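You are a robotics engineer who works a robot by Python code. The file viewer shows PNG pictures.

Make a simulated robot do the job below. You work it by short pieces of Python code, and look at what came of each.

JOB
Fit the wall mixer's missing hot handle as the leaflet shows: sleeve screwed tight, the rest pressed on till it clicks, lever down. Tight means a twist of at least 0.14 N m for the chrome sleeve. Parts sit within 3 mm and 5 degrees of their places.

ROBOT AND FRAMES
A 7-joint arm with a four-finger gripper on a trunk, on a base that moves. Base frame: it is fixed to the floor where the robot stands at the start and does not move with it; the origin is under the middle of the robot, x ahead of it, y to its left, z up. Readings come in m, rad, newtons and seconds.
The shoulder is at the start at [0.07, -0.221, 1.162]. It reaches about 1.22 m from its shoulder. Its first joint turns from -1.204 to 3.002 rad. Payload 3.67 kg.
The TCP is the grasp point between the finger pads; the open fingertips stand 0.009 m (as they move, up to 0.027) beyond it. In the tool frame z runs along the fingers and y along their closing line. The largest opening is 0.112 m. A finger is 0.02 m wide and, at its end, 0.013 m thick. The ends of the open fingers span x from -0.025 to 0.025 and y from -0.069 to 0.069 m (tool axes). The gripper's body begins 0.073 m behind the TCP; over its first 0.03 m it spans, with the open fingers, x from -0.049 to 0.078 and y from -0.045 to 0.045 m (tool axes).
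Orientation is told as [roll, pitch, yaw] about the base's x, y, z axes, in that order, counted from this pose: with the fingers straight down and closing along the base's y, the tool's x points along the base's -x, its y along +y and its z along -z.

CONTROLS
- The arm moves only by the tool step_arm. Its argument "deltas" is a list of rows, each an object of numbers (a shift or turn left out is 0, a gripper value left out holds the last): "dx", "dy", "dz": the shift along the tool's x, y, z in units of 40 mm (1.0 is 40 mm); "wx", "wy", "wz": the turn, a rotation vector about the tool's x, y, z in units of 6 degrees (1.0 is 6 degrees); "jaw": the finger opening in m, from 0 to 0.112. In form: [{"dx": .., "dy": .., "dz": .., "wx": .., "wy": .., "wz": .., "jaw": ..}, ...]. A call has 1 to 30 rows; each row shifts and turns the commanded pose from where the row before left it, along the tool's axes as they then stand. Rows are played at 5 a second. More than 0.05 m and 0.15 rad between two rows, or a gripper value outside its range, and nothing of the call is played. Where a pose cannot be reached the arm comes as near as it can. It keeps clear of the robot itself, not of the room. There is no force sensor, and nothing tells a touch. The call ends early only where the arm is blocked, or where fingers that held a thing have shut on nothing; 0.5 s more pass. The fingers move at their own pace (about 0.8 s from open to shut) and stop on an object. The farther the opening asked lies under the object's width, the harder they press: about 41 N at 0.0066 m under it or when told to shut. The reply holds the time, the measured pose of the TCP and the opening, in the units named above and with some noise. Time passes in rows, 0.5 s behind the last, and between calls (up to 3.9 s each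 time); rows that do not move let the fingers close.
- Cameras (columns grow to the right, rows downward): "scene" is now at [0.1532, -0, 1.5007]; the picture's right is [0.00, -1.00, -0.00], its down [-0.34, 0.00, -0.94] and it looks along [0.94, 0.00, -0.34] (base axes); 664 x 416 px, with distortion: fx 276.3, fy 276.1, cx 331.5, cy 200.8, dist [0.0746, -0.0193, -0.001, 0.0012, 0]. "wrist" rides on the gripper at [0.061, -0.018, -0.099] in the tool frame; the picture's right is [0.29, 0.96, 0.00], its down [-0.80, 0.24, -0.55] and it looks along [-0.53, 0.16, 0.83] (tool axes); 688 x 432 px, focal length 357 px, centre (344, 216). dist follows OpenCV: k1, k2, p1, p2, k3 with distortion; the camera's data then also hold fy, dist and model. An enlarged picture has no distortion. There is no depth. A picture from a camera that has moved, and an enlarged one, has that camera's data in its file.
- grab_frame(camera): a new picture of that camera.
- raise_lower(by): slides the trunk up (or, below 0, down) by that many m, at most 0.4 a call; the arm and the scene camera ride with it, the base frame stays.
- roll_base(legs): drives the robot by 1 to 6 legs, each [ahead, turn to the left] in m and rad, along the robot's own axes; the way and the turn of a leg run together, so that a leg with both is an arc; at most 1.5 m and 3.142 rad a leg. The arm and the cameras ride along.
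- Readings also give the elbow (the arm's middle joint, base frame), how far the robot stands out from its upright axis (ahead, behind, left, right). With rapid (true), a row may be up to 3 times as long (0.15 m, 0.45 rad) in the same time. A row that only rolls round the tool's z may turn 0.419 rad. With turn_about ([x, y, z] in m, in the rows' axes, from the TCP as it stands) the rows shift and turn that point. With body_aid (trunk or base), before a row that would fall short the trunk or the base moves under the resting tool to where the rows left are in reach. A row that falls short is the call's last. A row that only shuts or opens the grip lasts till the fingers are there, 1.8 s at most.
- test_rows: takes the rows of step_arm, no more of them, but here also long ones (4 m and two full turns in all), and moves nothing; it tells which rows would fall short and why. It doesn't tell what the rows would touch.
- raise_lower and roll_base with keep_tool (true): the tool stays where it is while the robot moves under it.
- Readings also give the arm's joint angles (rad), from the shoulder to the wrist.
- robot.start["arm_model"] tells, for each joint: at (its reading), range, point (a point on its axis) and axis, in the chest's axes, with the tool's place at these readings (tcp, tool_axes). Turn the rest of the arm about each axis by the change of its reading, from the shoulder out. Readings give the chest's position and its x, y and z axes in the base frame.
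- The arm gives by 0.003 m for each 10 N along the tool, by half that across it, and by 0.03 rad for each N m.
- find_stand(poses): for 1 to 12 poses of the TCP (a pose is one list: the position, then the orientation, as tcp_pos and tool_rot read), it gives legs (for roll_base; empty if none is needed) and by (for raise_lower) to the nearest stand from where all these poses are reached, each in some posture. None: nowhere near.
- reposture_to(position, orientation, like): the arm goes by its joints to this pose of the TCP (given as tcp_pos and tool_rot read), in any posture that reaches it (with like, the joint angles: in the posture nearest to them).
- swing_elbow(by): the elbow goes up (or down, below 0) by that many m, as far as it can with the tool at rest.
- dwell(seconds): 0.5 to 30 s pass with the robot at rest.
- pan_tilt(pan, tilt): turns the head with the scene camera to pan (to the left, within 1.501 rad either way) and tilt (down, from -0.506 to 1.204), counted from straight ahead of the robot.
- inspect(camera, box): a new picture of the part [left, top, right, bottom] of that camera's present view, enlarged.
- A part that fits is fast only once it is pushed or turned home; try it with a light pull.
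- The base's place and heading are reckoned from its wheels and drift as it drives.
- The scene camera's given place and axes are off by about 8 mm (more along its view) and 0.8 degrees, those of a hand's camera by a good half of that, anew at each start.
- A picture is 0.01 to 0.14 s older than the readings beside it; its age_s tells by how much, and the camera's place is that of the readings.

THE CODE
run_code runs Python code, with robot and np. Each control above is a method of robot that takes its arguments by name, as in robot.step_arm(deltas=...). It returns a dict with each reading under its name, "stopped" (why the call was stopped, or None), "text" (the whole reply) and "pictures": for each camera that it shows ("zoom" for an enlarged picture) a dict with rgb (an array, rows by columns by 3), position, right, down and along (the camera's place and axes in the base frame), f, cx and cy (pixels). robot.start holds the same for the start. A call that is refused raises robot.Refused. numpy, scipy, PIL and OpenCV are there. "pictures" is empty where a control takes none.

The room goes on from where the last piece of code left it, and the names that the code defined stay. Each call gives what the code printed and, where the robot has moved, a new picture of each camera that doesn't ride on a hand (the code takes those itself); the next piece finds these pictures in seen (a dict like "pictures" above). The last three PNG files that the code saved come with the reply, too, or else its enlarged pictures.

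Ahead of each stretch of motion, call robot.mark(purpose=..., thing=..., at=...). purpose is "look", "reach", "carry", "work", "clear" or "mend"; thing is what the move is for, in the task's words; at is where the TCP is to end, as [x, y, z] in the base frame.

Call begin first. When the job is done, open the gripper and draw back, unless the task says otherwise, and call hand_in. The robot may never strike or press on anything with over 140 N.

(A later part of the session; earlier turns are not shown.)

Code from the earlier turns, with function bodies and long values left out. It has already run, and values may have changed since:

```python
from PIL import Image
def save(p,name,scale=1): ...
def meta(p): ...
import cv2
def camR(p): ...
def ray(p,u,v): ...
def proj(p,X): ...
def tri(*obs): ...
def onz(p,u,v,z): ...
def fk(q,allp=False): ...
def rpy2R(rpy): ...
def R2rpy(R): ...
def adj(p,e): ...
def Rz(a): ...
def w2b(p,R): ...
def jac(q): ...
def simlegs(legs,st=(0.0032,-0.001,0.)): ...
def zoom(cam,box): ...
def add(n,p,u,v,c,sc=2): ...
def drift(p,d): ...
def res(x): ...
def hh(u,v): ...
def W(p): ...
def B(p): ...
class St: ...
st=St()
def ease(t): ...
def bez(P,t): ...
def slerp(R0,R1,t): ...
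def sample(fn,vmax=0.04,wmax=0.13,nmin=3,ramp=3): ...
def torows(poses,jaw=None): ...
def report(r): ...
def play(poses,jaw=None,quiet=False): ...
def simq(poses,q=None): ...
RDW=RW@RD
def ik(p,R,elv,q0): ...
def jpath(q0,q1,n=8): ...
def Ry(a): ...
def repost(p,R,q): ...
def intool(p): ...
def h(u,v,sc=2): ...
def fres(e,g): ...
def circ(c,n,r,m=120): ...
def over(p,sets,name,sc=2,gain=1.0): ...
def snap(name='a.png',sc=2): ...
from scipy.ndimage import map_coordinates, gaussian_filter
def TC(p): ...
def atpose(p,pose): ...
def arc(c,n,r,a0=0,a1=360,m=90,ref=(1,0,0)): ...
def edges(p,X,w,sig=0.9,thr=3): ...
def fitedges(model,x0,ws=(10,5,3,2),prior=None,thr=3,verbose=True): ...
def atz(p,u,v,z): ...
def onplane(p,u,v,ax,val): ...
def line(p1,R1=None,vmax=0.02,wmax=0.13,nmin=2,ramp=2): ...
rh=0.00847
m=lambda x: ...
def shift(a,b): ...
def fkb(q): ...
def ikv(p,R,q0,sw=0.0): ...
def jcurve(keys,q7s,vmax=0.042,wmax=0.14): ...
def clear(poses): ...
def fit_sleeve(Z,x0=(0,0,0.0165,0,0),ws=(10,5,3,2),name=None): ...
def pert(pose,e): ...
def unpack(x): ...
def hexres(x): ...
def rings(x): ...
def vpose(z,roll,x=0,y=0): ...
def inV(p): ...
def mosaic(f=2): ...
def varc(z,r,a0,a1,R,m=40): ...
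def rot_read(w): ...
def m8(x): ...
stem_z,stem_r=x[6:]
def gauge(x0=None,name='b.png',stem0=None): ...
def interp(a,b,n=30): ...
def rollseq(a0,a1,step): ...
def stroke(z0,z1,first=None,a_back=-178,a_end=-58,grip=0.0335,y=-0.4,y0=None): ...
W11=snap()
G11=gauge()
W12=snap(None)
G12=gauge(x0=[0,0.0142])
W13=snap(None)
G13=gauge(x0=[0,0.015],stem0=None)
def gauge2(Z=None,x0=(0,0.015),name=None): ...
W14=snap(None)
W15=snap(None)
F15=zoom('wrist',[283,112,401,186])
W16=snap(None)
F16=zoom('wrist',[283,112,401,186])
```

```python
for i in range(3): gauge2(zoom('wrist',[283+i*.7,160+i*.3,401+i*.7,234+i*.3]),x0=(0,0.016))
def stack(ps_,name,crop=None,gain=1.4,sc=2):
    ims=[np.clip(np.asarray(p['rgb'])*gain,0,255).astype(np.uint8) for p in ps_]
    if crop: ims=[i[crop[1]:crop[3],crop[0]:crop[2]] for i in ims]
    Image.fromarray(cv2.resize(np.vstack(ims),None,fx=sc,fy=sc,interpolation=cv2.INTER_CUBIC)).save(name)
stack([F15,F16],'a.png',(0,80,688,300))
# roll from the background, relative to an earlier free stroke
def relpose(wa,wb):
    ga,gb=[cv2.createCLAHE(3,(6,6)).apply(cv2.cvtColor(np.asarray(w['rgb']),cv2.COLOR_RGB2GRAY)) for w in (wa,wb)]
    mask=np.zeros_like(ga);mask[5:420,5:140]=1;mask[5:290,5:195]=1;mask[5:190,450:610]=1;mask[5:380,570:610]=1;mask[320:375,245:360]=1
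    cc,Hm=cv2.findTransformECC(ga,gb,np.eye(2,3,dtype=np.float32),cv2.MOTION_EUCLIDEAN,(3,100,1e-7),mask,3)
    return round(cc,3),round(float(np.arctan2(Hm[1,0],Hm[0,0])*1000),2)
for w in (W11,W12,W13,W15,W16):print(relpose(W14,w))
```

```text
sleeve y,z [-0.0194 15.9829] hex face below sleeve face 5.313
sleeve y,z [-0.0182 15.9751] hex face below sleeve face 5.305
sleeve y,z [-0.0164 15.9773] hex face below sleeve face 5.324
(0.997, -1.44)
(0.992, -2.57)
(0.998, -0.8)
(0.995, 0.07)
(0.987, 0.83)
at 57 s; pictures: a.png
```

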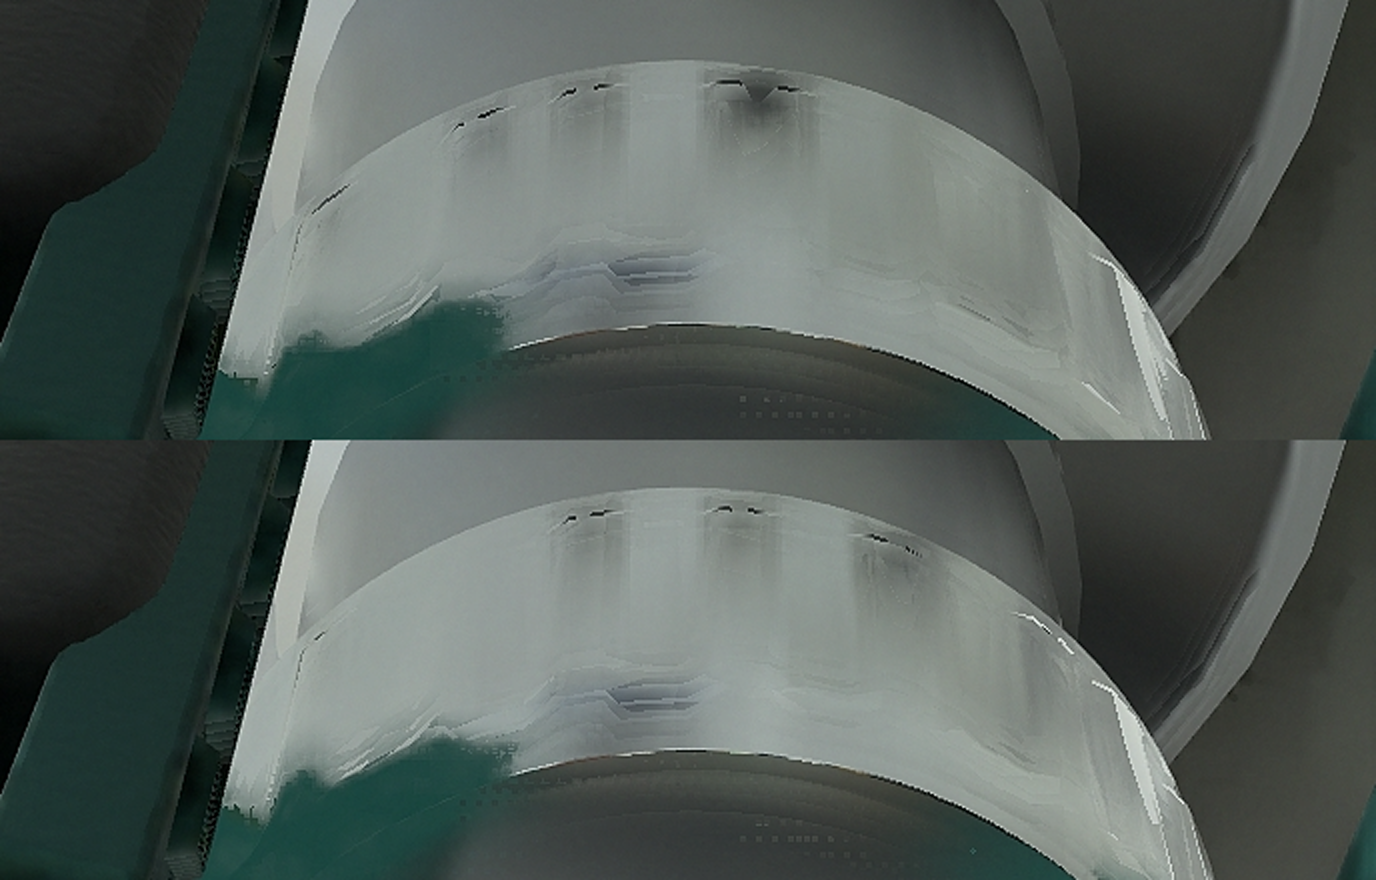

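```python
r=stroke(-26.9,-26.4,a_back=-120)
W17=snap(None);G17=gauge2(name='b.png');F17=zoom('wrist',[283,112,401,186]);stack([F15,F16,F17],'a.png',(0,80,688,300));print(relpose(W14,W17))
```

```text
t 60.8 stopped None | cmdW [1.274  0.0086 1.0018] measW [1.2753 0.0095 1.001 ] | err tool mm [-0.4  1.2  1.4] mrad [-4.5 -1.2  3.5] | grip 0.0364
   q [2.044, 0.393, 0.499, 1.737, -0.112, 1.122, -1.585] elbowW [ 0.8166 -0.2206  1.3548] chest [0.2462, 0.2599, 1.1612]
cam-derived tcp err (tool mm) [0.3 0.5 1.7] mrad [-6.7 -0.1  2. ]
fk tcp err (tool mm) [0.6 0.8 0.7] mrad [-3.8 -0.9  0.9]
sleeve y,z [-0.0301 14.6263] hex face below sleeve face 5.145
(0.993, -1.55)
at 61 s; pictures: scene, b.png, a.png
```

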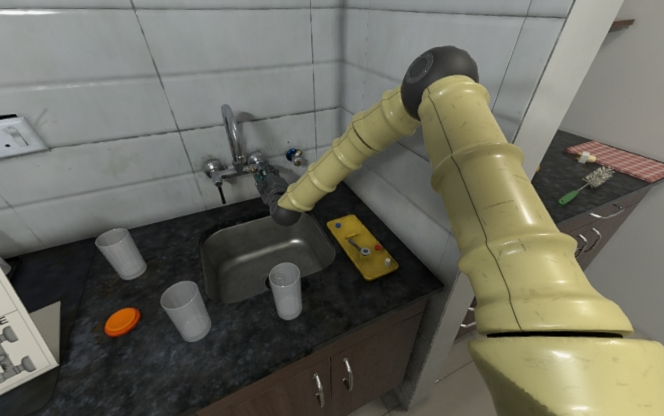

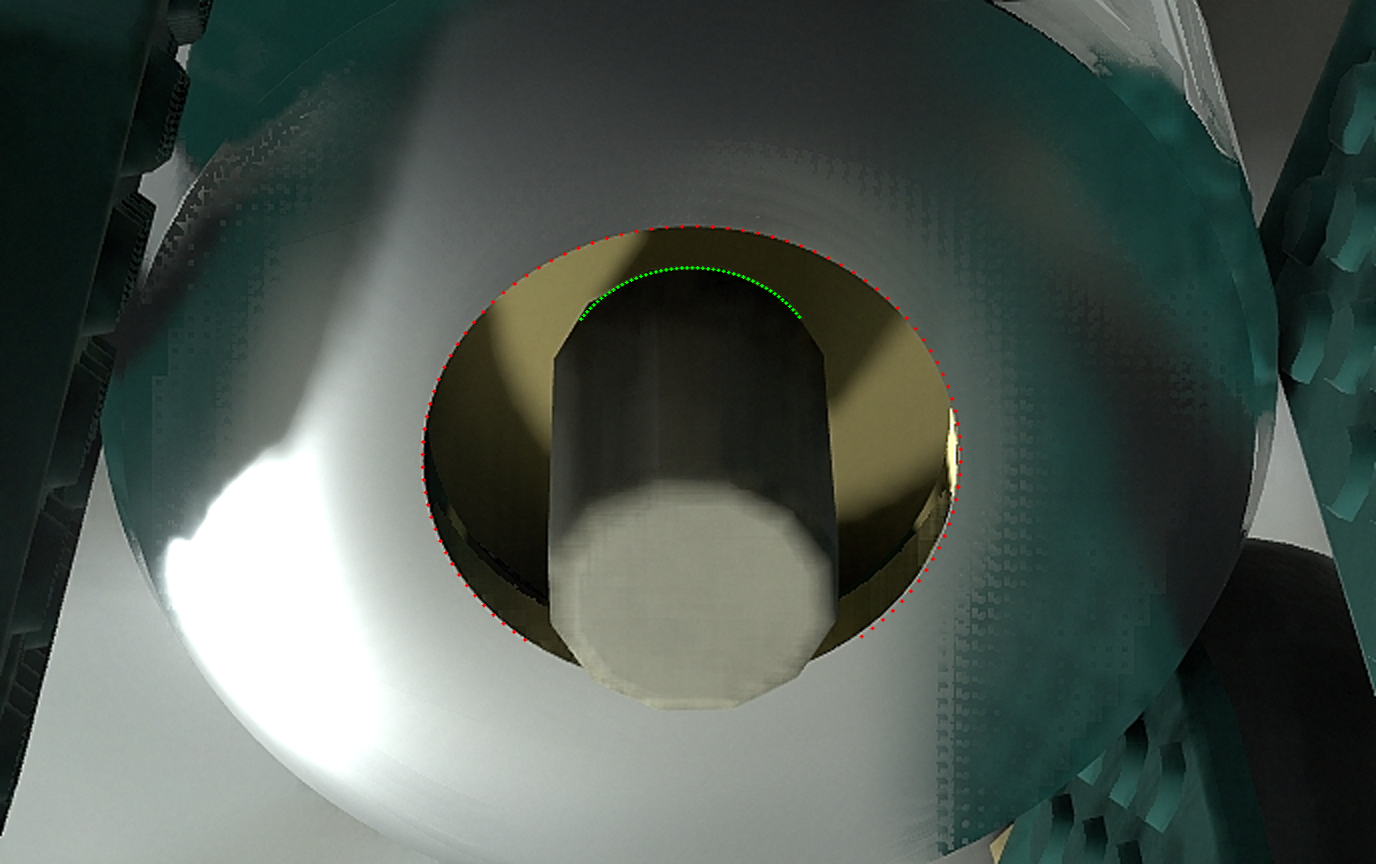

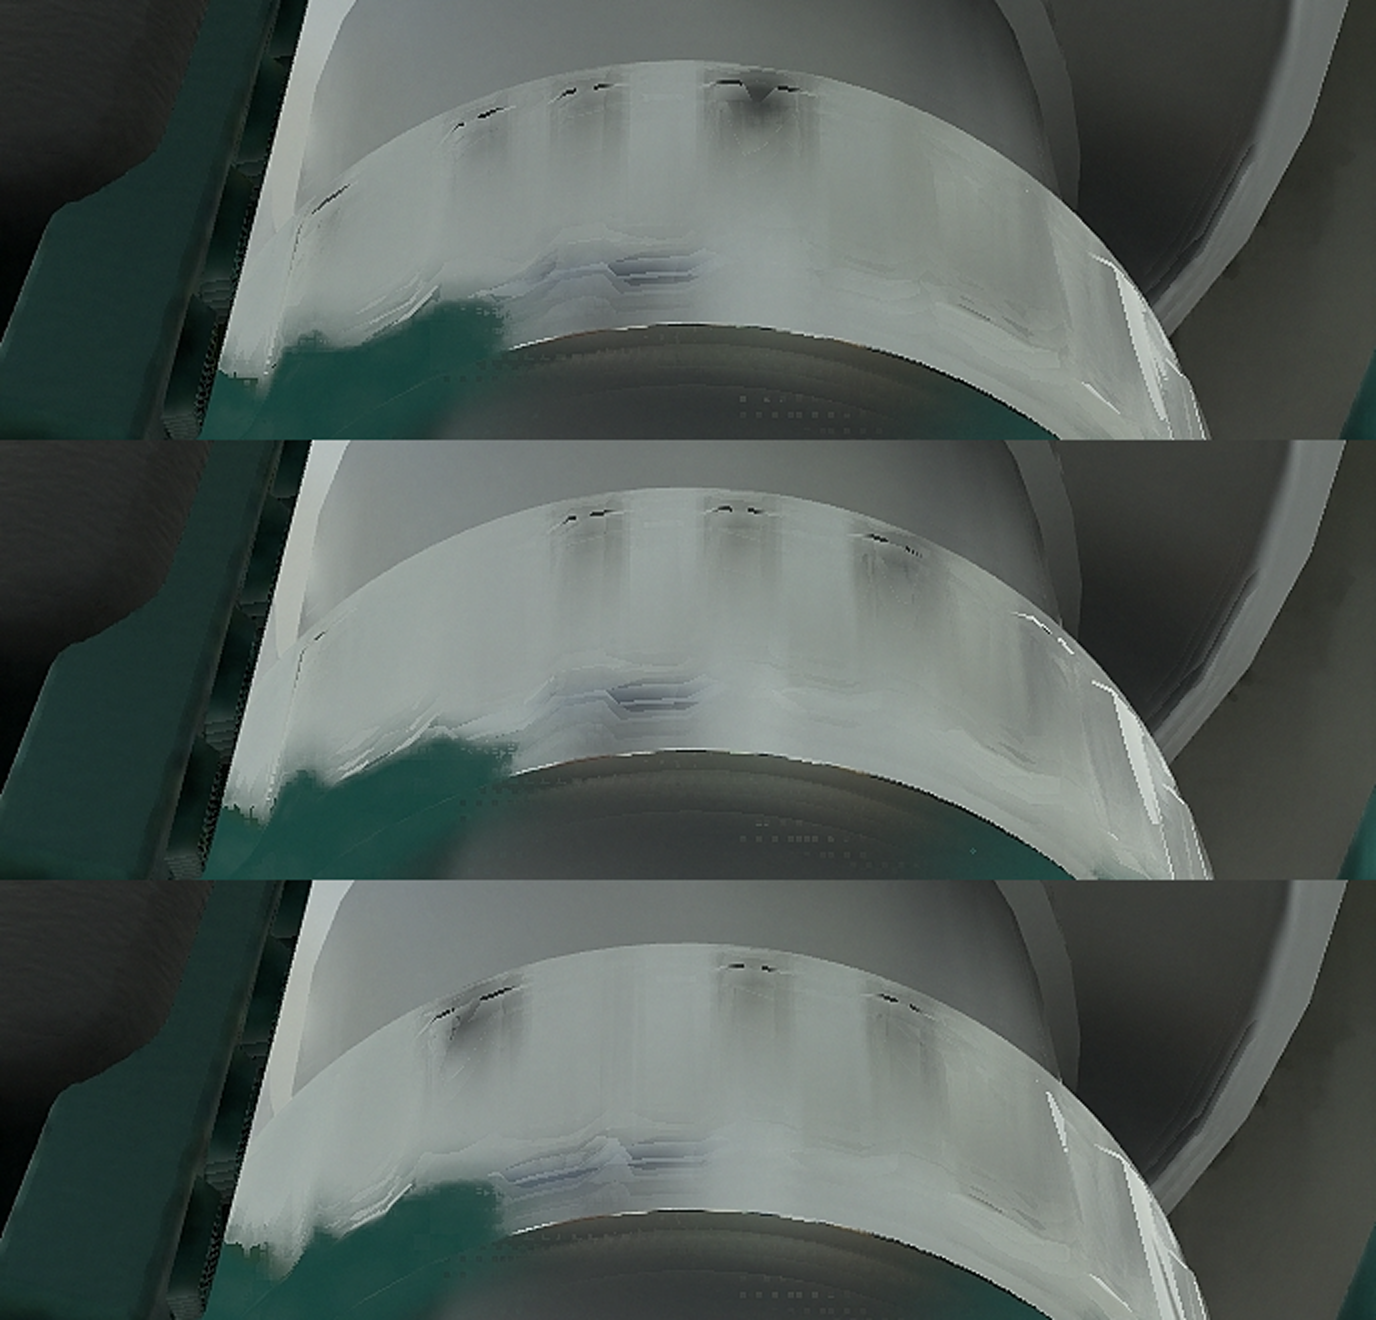

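```python
r=stroke(-26.4,-26.2)
W18=snap(None);G18=gauge2(name='b.png');F18=zoom('wrist',[283,112,401,186]);stack([F17,F18],'a.png',(0,80,688,300));print(relpose(W14,W18))
```

```text
t 65.5 stopped None | cmdW [1.2742 0.0086 1.0018] measW [1.2757 0.0098 1.001 ] | err tool mm [-0.6  1.3  1.5] mrad [-0.9  3.   3.5] | grip 0.036
   q [2.042, 0.393, 0.503, 1.735, -0.106, 1.124, -1.59] elbowW [ 0.8155 -0.2207  1.3543] chest [0.2461, 0.26, 1.1613]
cam-derived tcp err (tool mm) [-1.  -0.7  1.4] mrad [-1.8  1.8  0.1]
fk tcp err (tool mm) [0.2 0.7 1.2] mrad [-1.1  3.5  1.4]
sleeve y,z [-0.0689 14.6751] hex face below sleeve face 4.764
(0.993, 1.2)
at 65 s; pictures: scene, b.png, a.png
```

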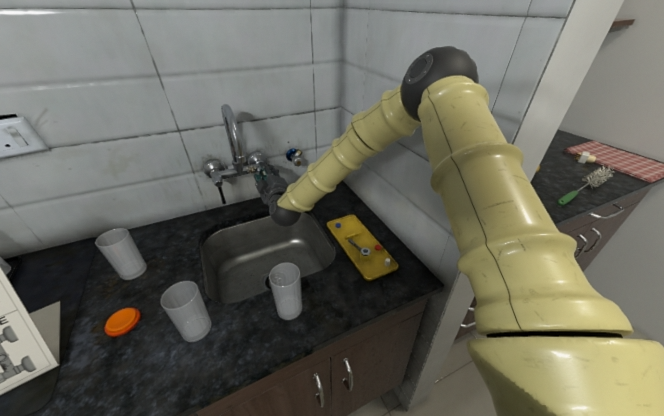

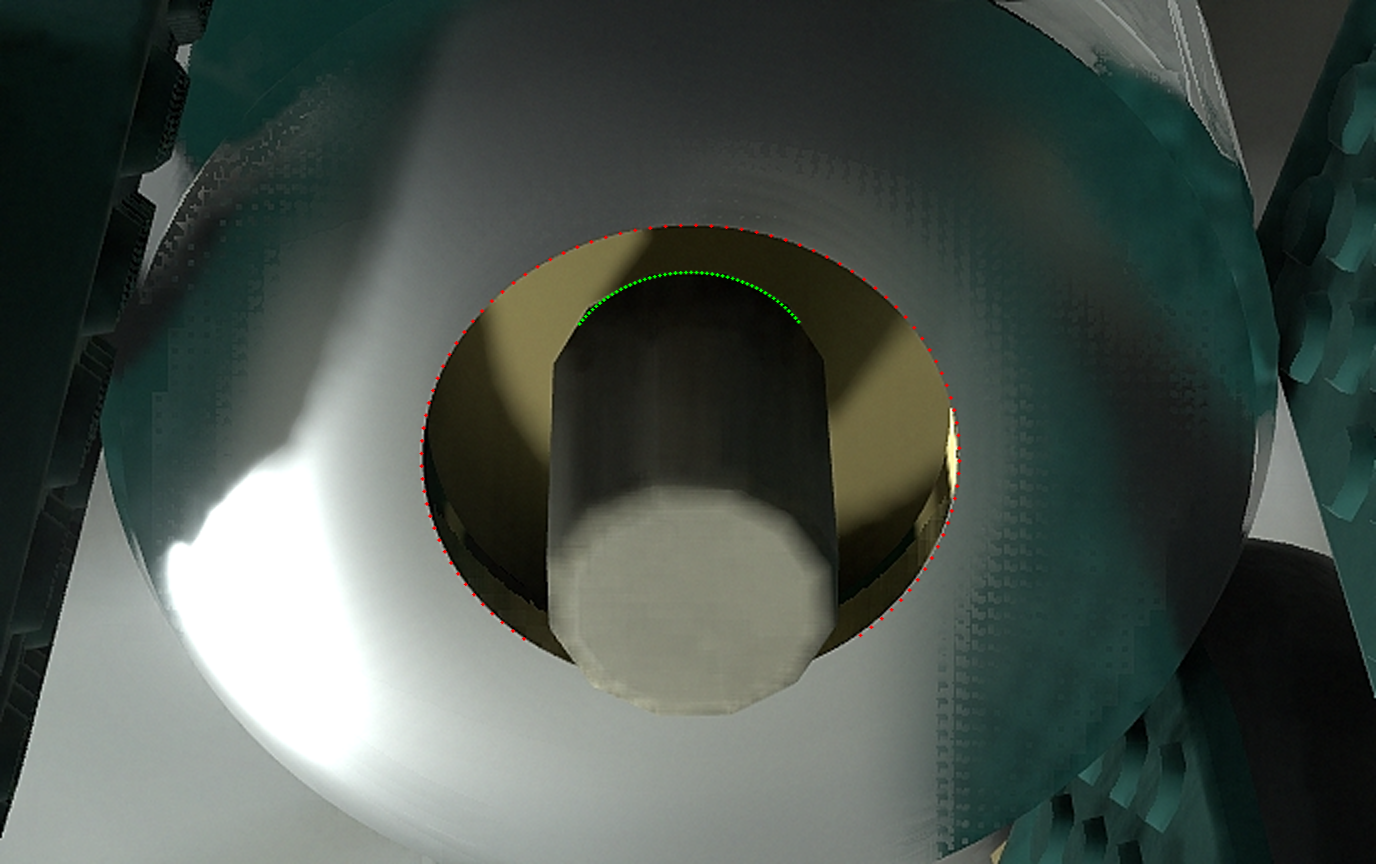

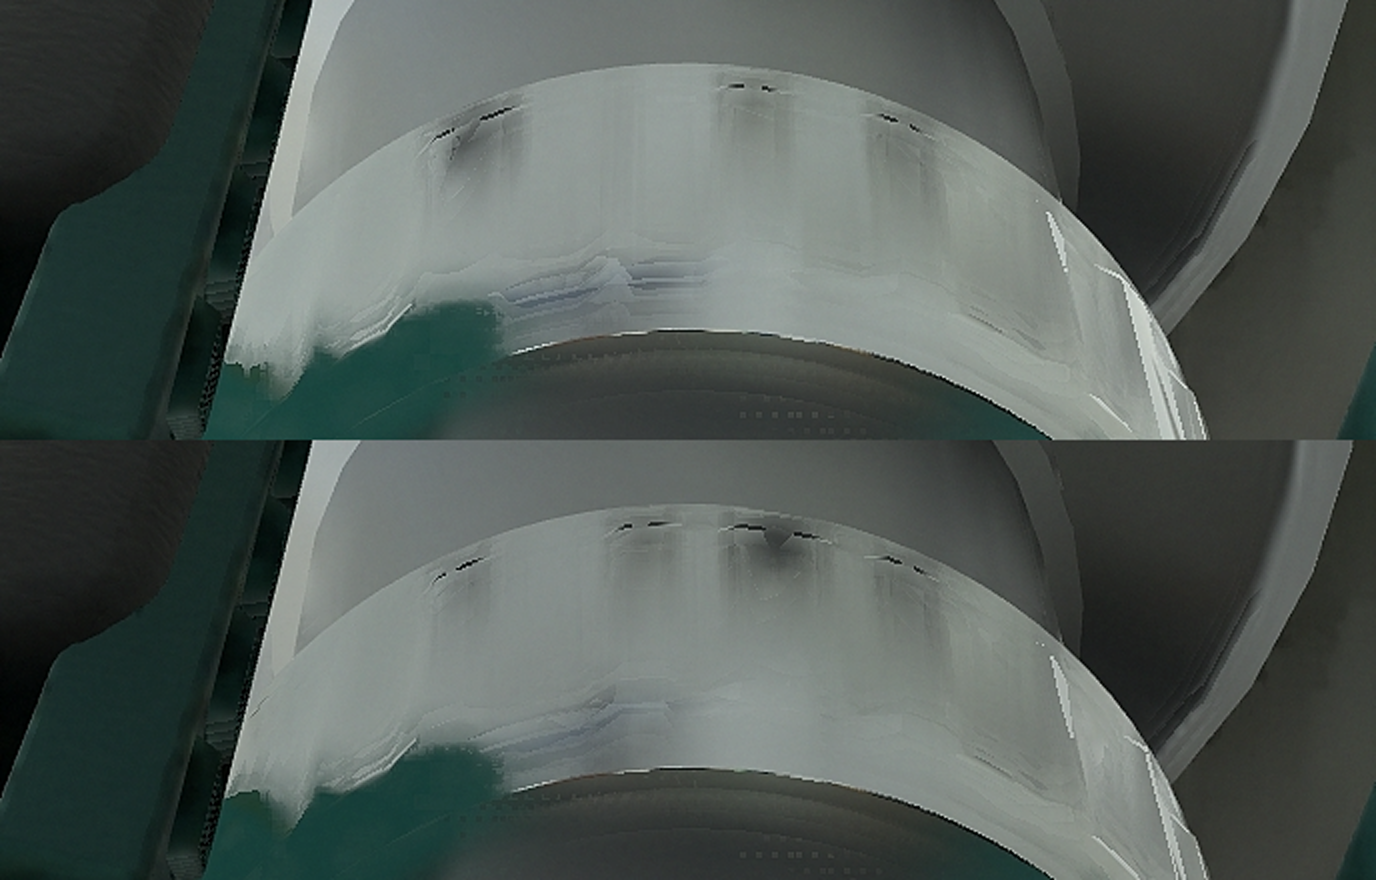

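```python
r=stroke(-26.2,-25.9)
W19=snap(None);G19=gauge2(name='b.png');F19=zoom('wrist',[283,112,401,186]);stack([F18,F19],'a.png',(0,80,688,300));print(relpose(W14,W19))
```

```text
t 70.3 stopped None | cmdW [1.2745 0.0086 1.0018] measW [1.2756 0.0095 1.001 ] | err tool mm [-0.3  1.2  1.1] mrad [-8.5  0.5 -8.5] | grip 0.0365
   q [2.046, 0.393, 0.501, 1.737, -0.106, 1.117, -1.599] elbowW [ 0.8143 -0.22    1.3555] chest [0.2458, 0.2602, 1.1605]
cam-derived tcp err (tool mm) [0.4 1.  2.2] mrad [-6.9  3.4 -8.6]
fk tcp err (tool mm) [-0.2  0.8  0.3] mrad [-6.8  2.3 -9.4]
sleeve y,z [-0.026  14.6507] hex face below sleeve face 4.462
(0.973, 2.21)
at 70 s; pictures: scene, b.png, a.png
```

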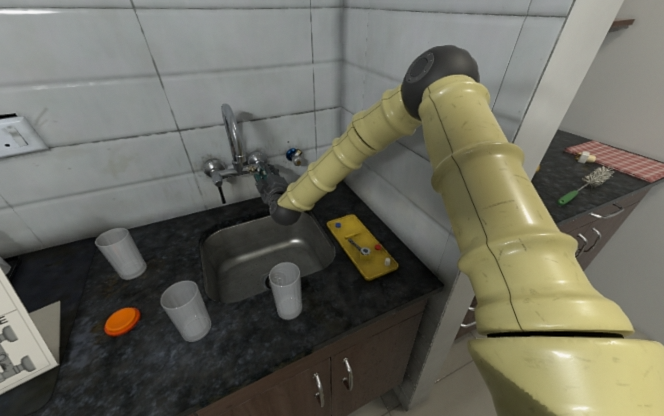

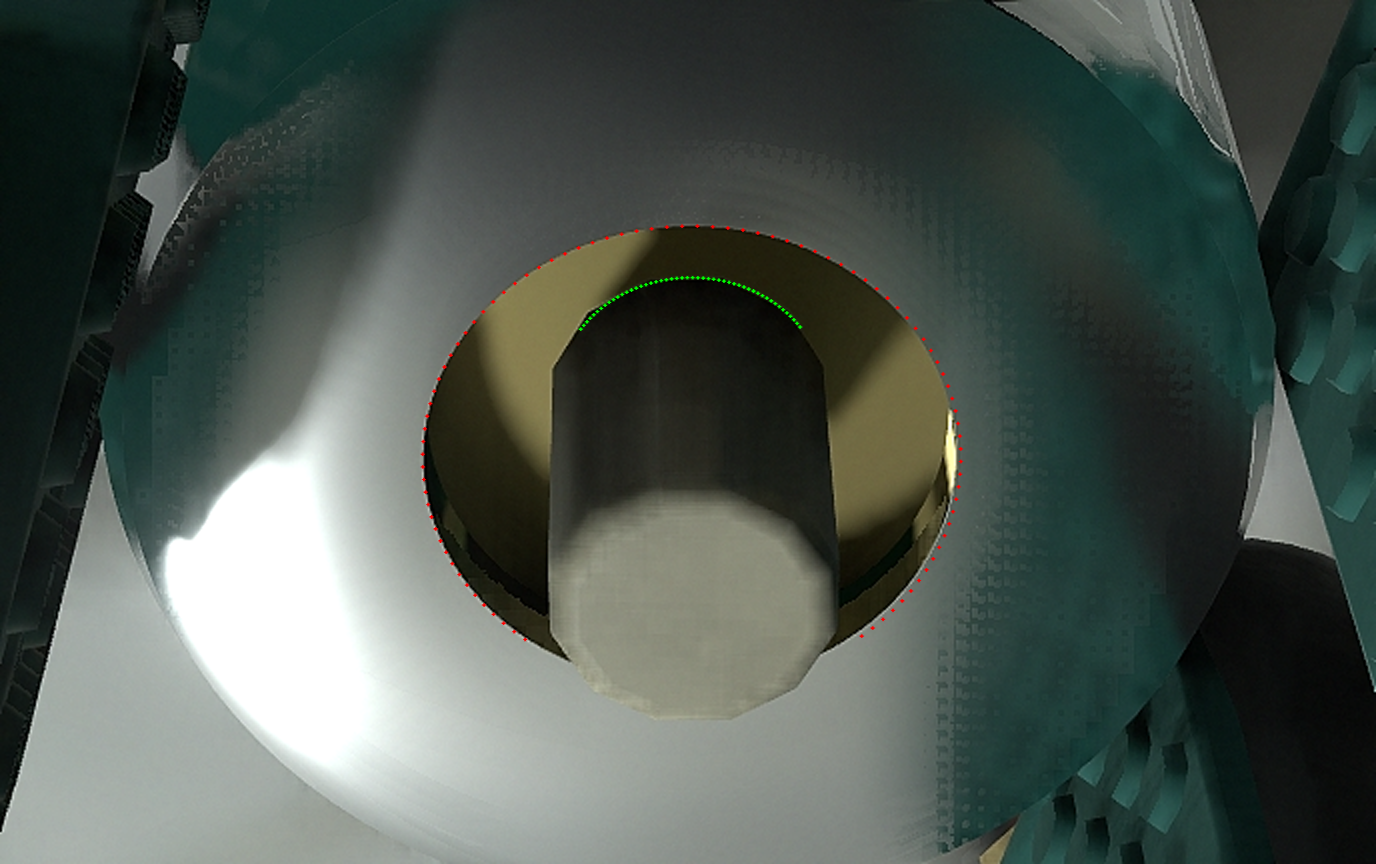

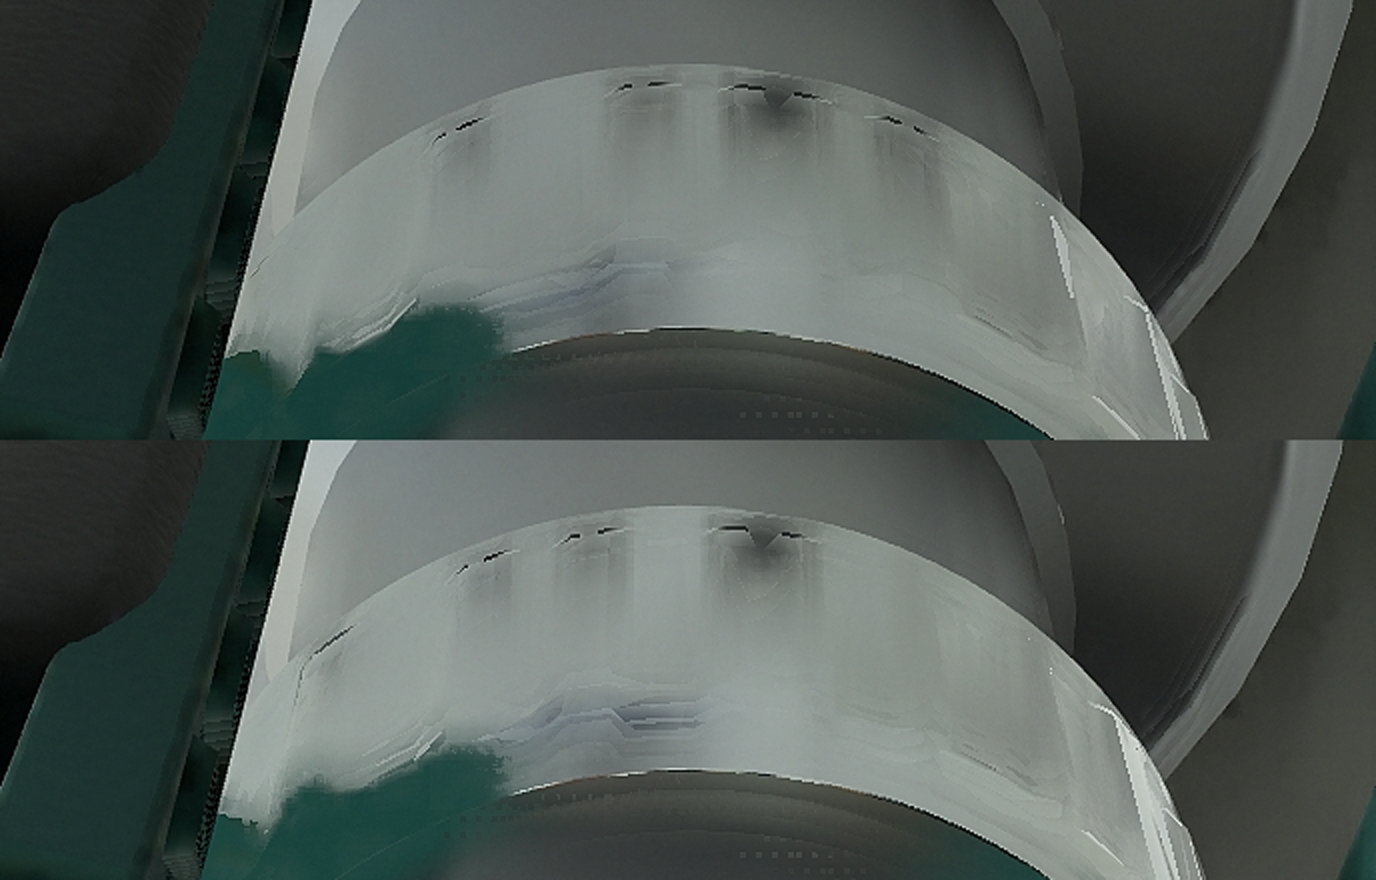

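```python
r=play([vpose(-25.9,a,0,-0.4) for a in (-56.3,-54.6,-53)]);st.roll=-53
W20=snap(None);G20=gauge2();F20=zoom('wrist',[283,112,401,186]);stack([F19,F20],'a.png',(0,80,688,300))
```

```text
t 71.2 stopped None | cmdW [1.2745 0.0086 1.0018] measW [1.2756 0.0097 1.001 ] | err tool mm [-0.4  1.3  1.1] mrad [ -2.6  -1.1 -11.8] | grip 0.0365
   q [2.03, 0.414, 0.529, 1.735, -0.12, 1.119, -1.539] elbowW [ 0.813  -0.232   1.3462] chest [0.2456, 0.26, 1.1606]
cam-derived tcp err (tool mm) [-0.4 -0.9  0.9] mrad [ -4.1  -1.7 -10.9]
fk tcp err (tool mm) [-0.1  0.6  0.4] mrad [ -2.   -1.7 -10.2]
sleeve y,z [-0.0434 15.1497] hex face below sleeve face 4.49
at 71 s; pictures: scene, a.png
```

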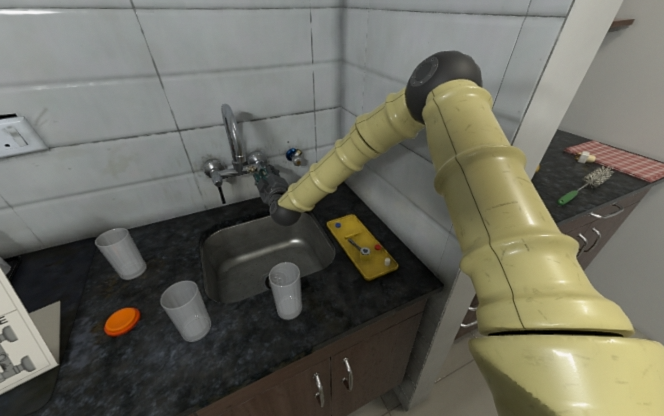

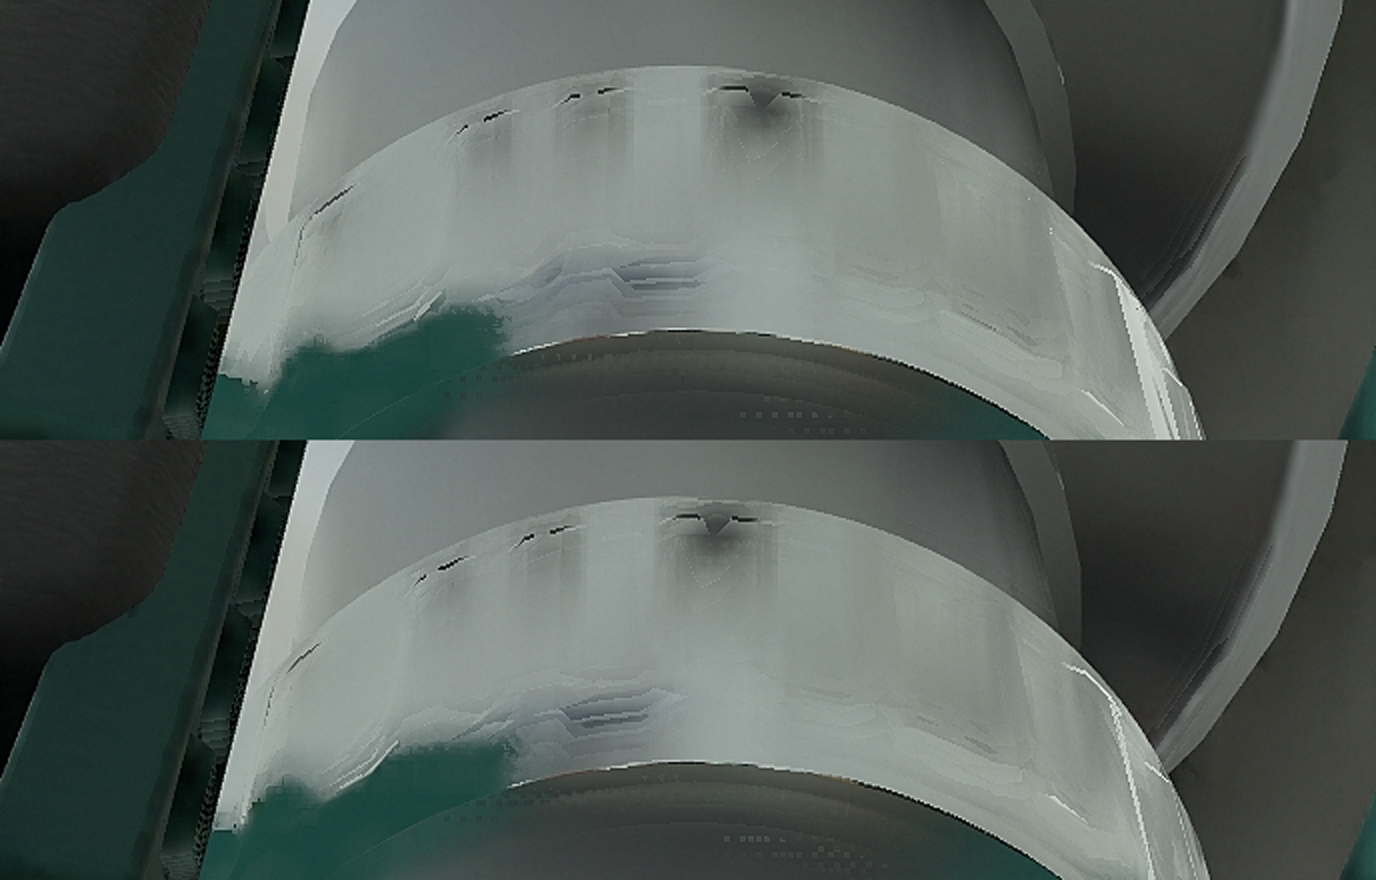

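```python
p1,R1=vpose(-72,-58,0,-0.4)
back=[(st.p.copy(),st.R.copy())]+line(p1,R1,vmax=0.018)
o=simq(back)[-1];print(o)
pB=B([0.895,-0.225,0.965])
qB=ikv(pB,RDW,[2.6,0.2,-0.1,2.0,0,-0.6,-0.3],sw=-0.02);print(qB)
pp=[fkb((1-t)*o[0]+t*qB) for t in np.linspace(0,1,12)];clear([x[:2] for x in pp]);print([W(x[2][3]).round(3)[1] for x in pp])
robot.mark(purpose='clear',thing='chrome sleeve',at=p1.tolist())
r=play(back,jaw=0.05)
W21=snap();Z21=zoom('wrist',[250,40,440,220]);Zs=zoom('scene',[215,140,325,209]);save(Zs,'c.png',2)
```

```text
(array([ 2.0772,  0.4229,  0.489 ,  1.8581, -0.1157,  1.2042, -1.602 ]), array([ 0.8035, -0.235 ,  1.3657]), array([1.0069, 0.0057, 1.0018]))
[ 2.6426  0.209  -0.2707  2.1085 -0.1001 -0.4993 -0.2619]
tcp [1.23  0.007 1.004] z [1.   0.01 0.  ] glass: wr 0.118 body 0.221 cam 0.243 | spout: body 0.138 cam 0.191 | wall: cam 0.274 wr 0.339
tcp [1.221 0.007 0.984] z [ 0.99  0.08 -0.13] glass: wr 0.124 body 0.216 cam 0.242 | spout: body 0.149 cam 0.203 | wall: cam 0.267 wr 0.322
tcp [1.208 0.001 0.965] z [ 0.95  0.14 -0.27] glass: wr 0.133 body 0.209 cam 0.238 | spout: body 0.162 cam 0.219 | wall: cam 0.257 wr 0.305
tcp [ 1.19  -0.012  0.947] z [ 0.9   0.16 -0.4 ] glass: wr 0.146 body 0.204 cam 0.233 | spout: body 0.179 cam 0.238 | wall: cam 0.242 wr 0.285
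tcp [ 1.167 -0.031  0.933] z [ 0.83  0.17 -0.53] glass: wr 0.161 body 0.199 cam 0.228 | spout: body 0.199 cam 0.261 | wall: cam 0.224 wr 0.265
tcp [ 1.139 -0.055  0.922] z [ 0.74  0.16 -0.65] glass: wr 0.180 body 0.198 cam 0.226 | spout: body 0.221 cam 0.286 | wall: cam 0.203 wr 0.243
tcp [ 1.107 -0.083  0.915] z [ 0.64  0.14 -0.76] glass: wr 0.202 body 0.199 cam 0.226 | spout: body 0.246 cam 0.313 | wall: cam 0.181 wr 0.221
tcp [ 1.071 -0.113  0.914] z [ 0.53  0.1  -0.84] glass: wr 0.226 body 0.206 cam 0.231 | spout: body 0.275 cam 0.342 | wall: cam 0.158 wr 0.199
tcp [ 1.032 -0.143  0.919] z [ 0.4   0.07 -0.91] glass: wr 0.252 body 0.217 cam 0.241 | spout: body 0.305 cam 0.373 | wall: cam 0.137 wr 0.176
tcp [ 0.989 -0.173  0.929] z [ 0.27  0.03 -0.96] glass: wr 0.279 body 0.234 cam 0.256 | spout: body 0.338 cam 0.404 | wall: cam 0.118 wr 0.153
tcp [ 0.943 -0.201  0.945] z [ 0.14  0.01 -0.99] glass: wr 0.308 body 0.255 cam 0.276 | spout: body 0.372 cam 0.436 | wall: cam 0.101 wr 0.131
tcp [ 0.895 -0.225  0.965] z [-0.  0. -1.] glass: wr 0.337 body 0.279 cam 0.300 | spout: body 0.408 cam 0.468 | wall: cam 0.089 wr 0.109
[np.float64(-0.236), np.float64(-0.229), np.float64(-0.221), np.float64(-0.214), np.float64(-0.206), np.float64(-0.199), np.float64(-0.192), np.float64(-0.184), np.float64(-0.177), np.float64(-0.169), np.float64(-0.161), np.float64(-0.154)]
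t 73.1 stopped None | cmdW [1.2284 0.0081 1.0018] measW [1.2305 0.007  1.0011] | err tool mm [1.3 0.  2.1] mrad [ 3.1  3.  -0.5] | grip 0.0498
   q [2.072, 0.422, 0.492, 1.855, -0.113, 1.21, -1.604] elbowW [ 0.8072 -0.2327  1.3659] chest [0.2467, 0.2601, 1.162]
cam-derived tcp err (tool mm) [1.8 0.7 1.6] mrad [0.9 1.8 0.1]
fk tcp err (tool mm) [0.1 0.1 1.8] mrad [4.3 3.2 0.8]
at 73 s; pictures: scene, a.png, c.png
```

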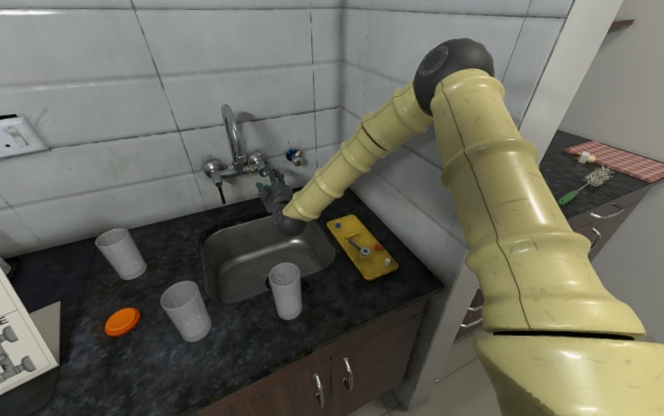

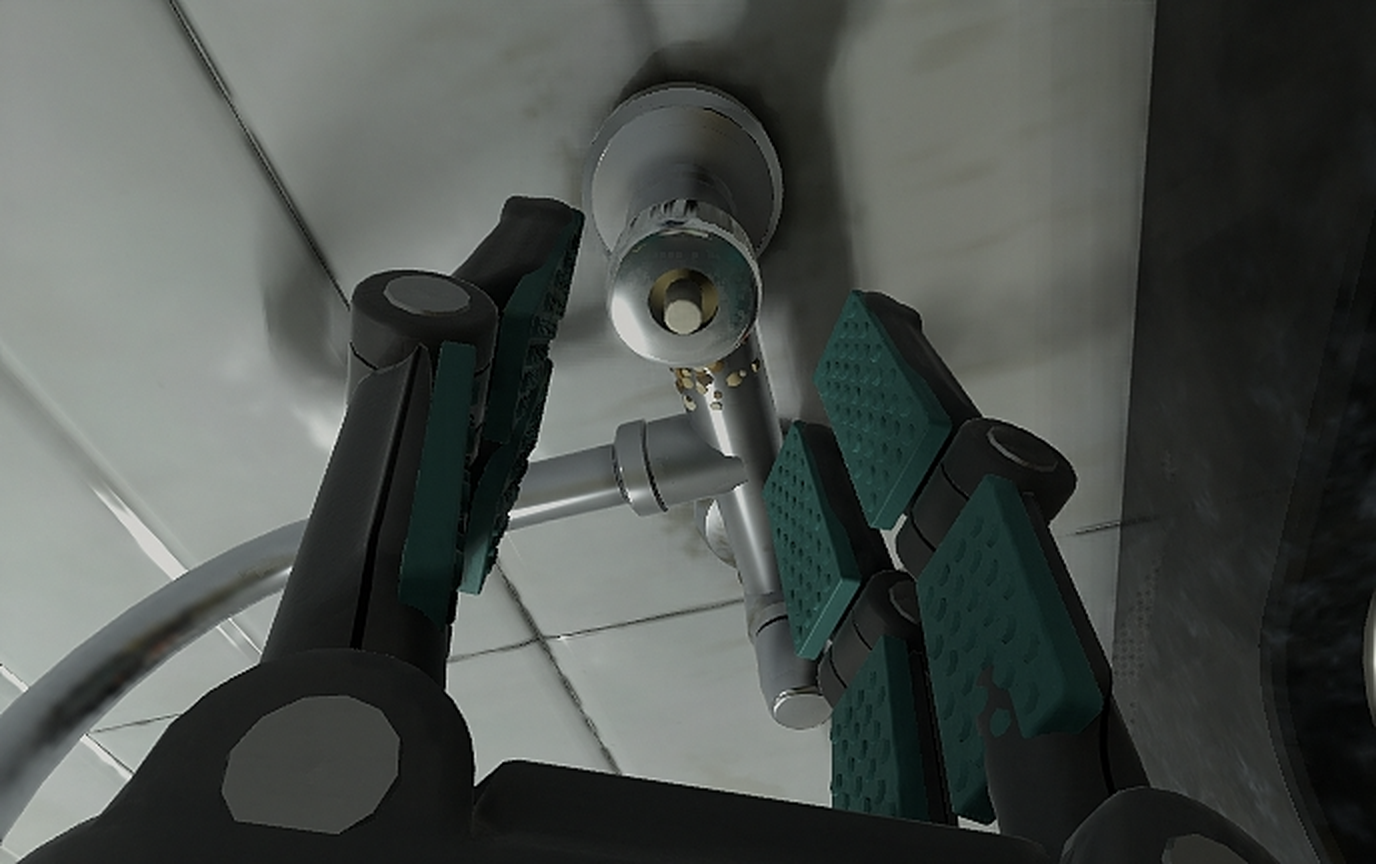

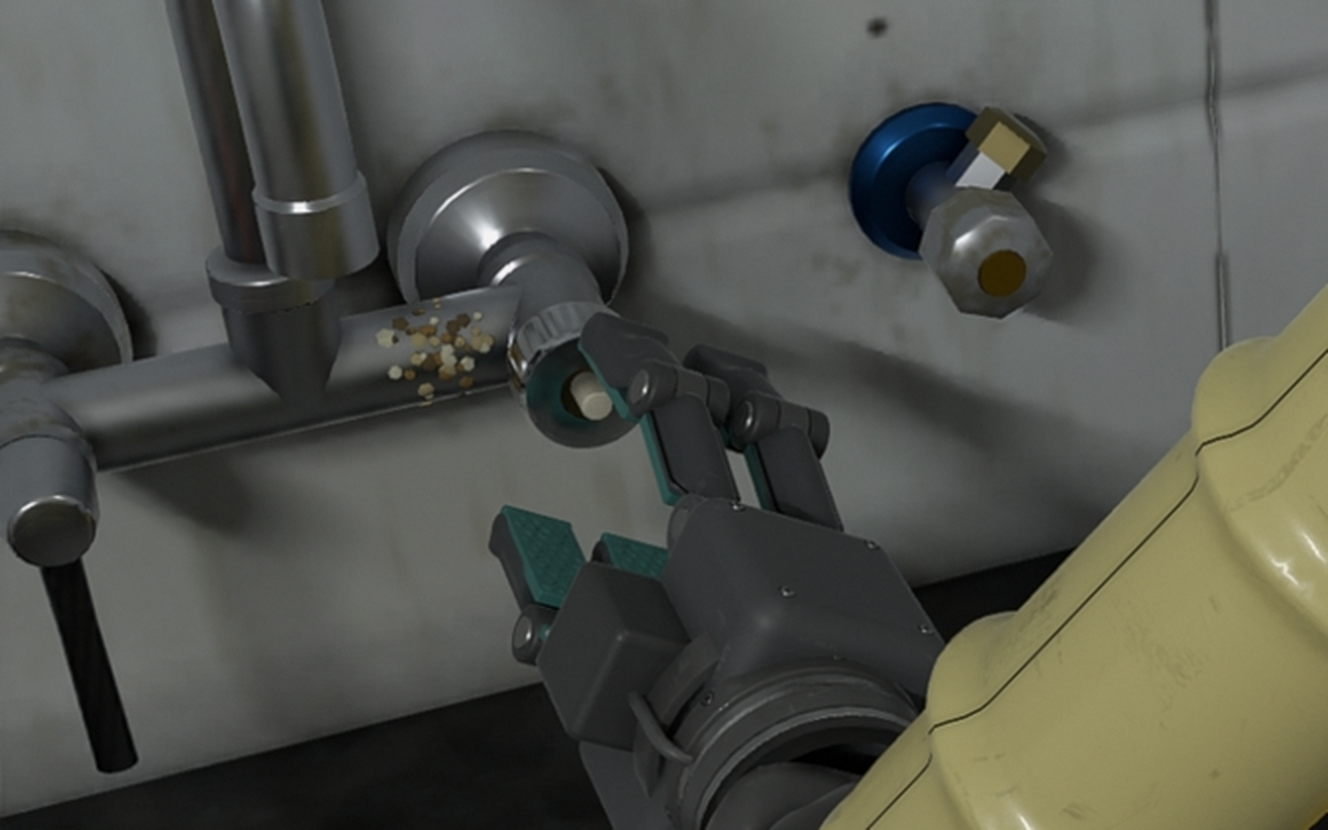

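```python
Zs21=Zs;Z21b=zoom('wrist',[283,105,401,190])
pB=B([0.885,-0.225,0.995])
qB=ikv(pB,RDW,[2.6,0.2,-0.1,2.0,0,-0.6,-0.3],sw=-0.02)
pp=[fkb((1-t)*np.array(st.last['joint angles'])+t*qB) for t in np.linspace(0,1,12)];print(min(x[0][2] for x in pp))
robot.mark(purpose='reach',thing='white splined adapter',at=B([0.882,-0.2405,0.881]).tolist())
r=repost(pB,RDW,qB)
W22=snap();M22=mosaic(3)
```

```text
0.9316139037534964
t 76.6 stopped None | cmdW [ 0.885 -0.225  0.995] measW [ 0.8843 -0.2257  0.9948] | err tool mm [ 0.7 -0.7  0.2] mrad [ 0.  -1.   3.3] | grip 0.0498
   q [2.707, 0.192, -0.288, 2.124, -0.089, -0.545, -0.276] elbowW [ 0.613  -0.1445  1.611 ] chest [0.2466, 0.2603, 1.1618]
cam-derived tcp err (tool mm) [ 0.1 -1.3 -0.7] mrad [-1.3 -1.8  4.1]
fk tcp err (tool mm) [-0.7  0.3 -1.2] mrad [ 0.9 -3.6  2.3]
at 77 s; pictures: scene, a.png
```

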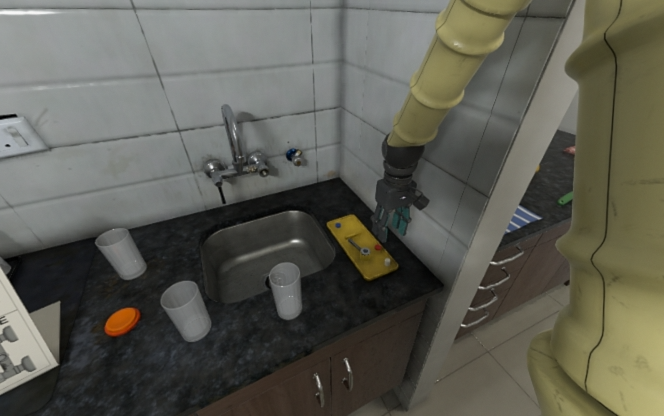

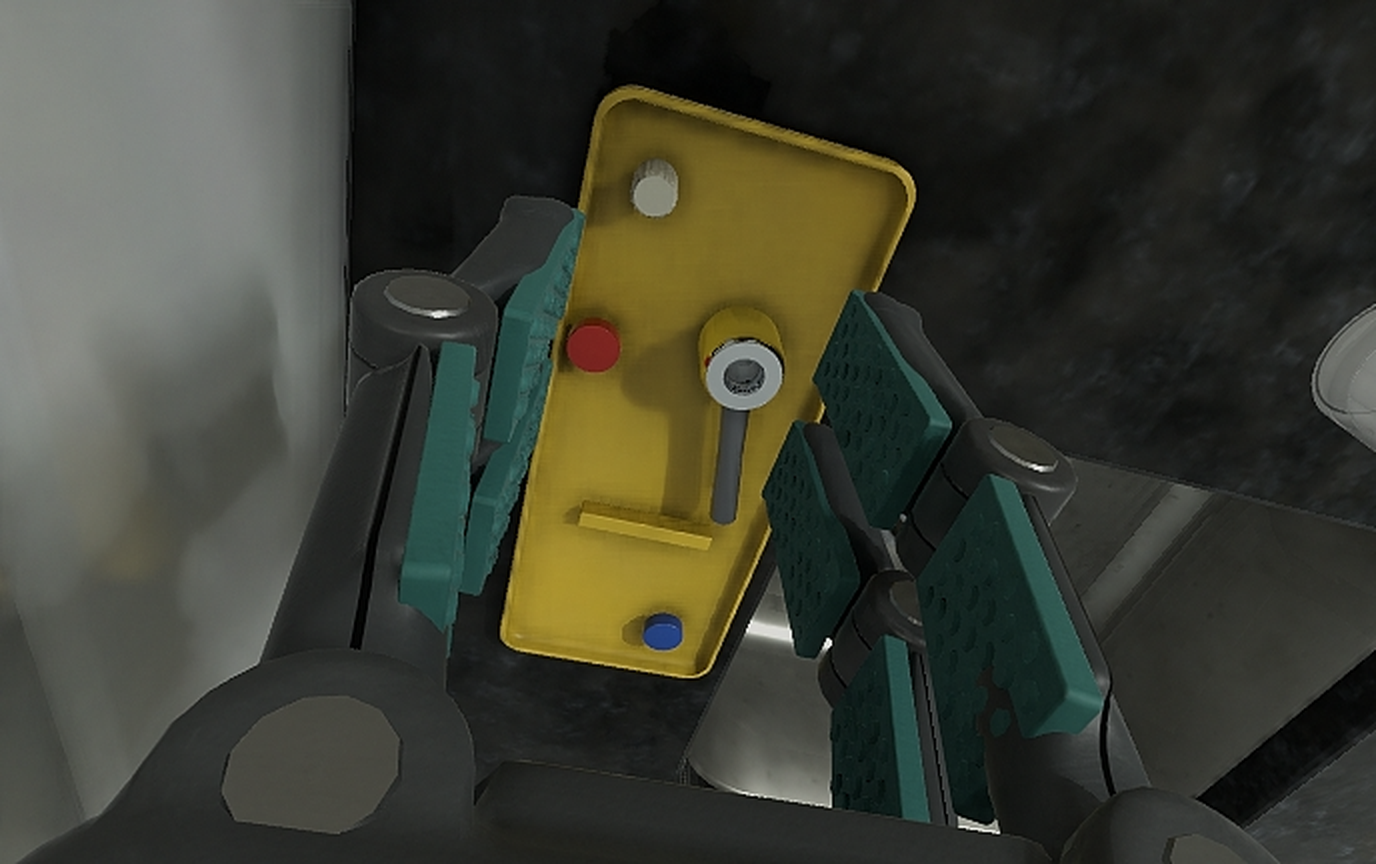

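```python
Za22=zoom('wrist',[270,38,400,120]);Zc22=zoom('wrist',[265,140,410,225]);Zt22=zoom('scene',[310,210,420,282]);Zm22=zoom('scene',[215,140,325,209])
save(Za22,'a.png',2);save(Zc22,'b.png',2);save(Zt22,'c.png',2)
```

```text
at 77 s; pictures: a.png, b.png, c.png
```

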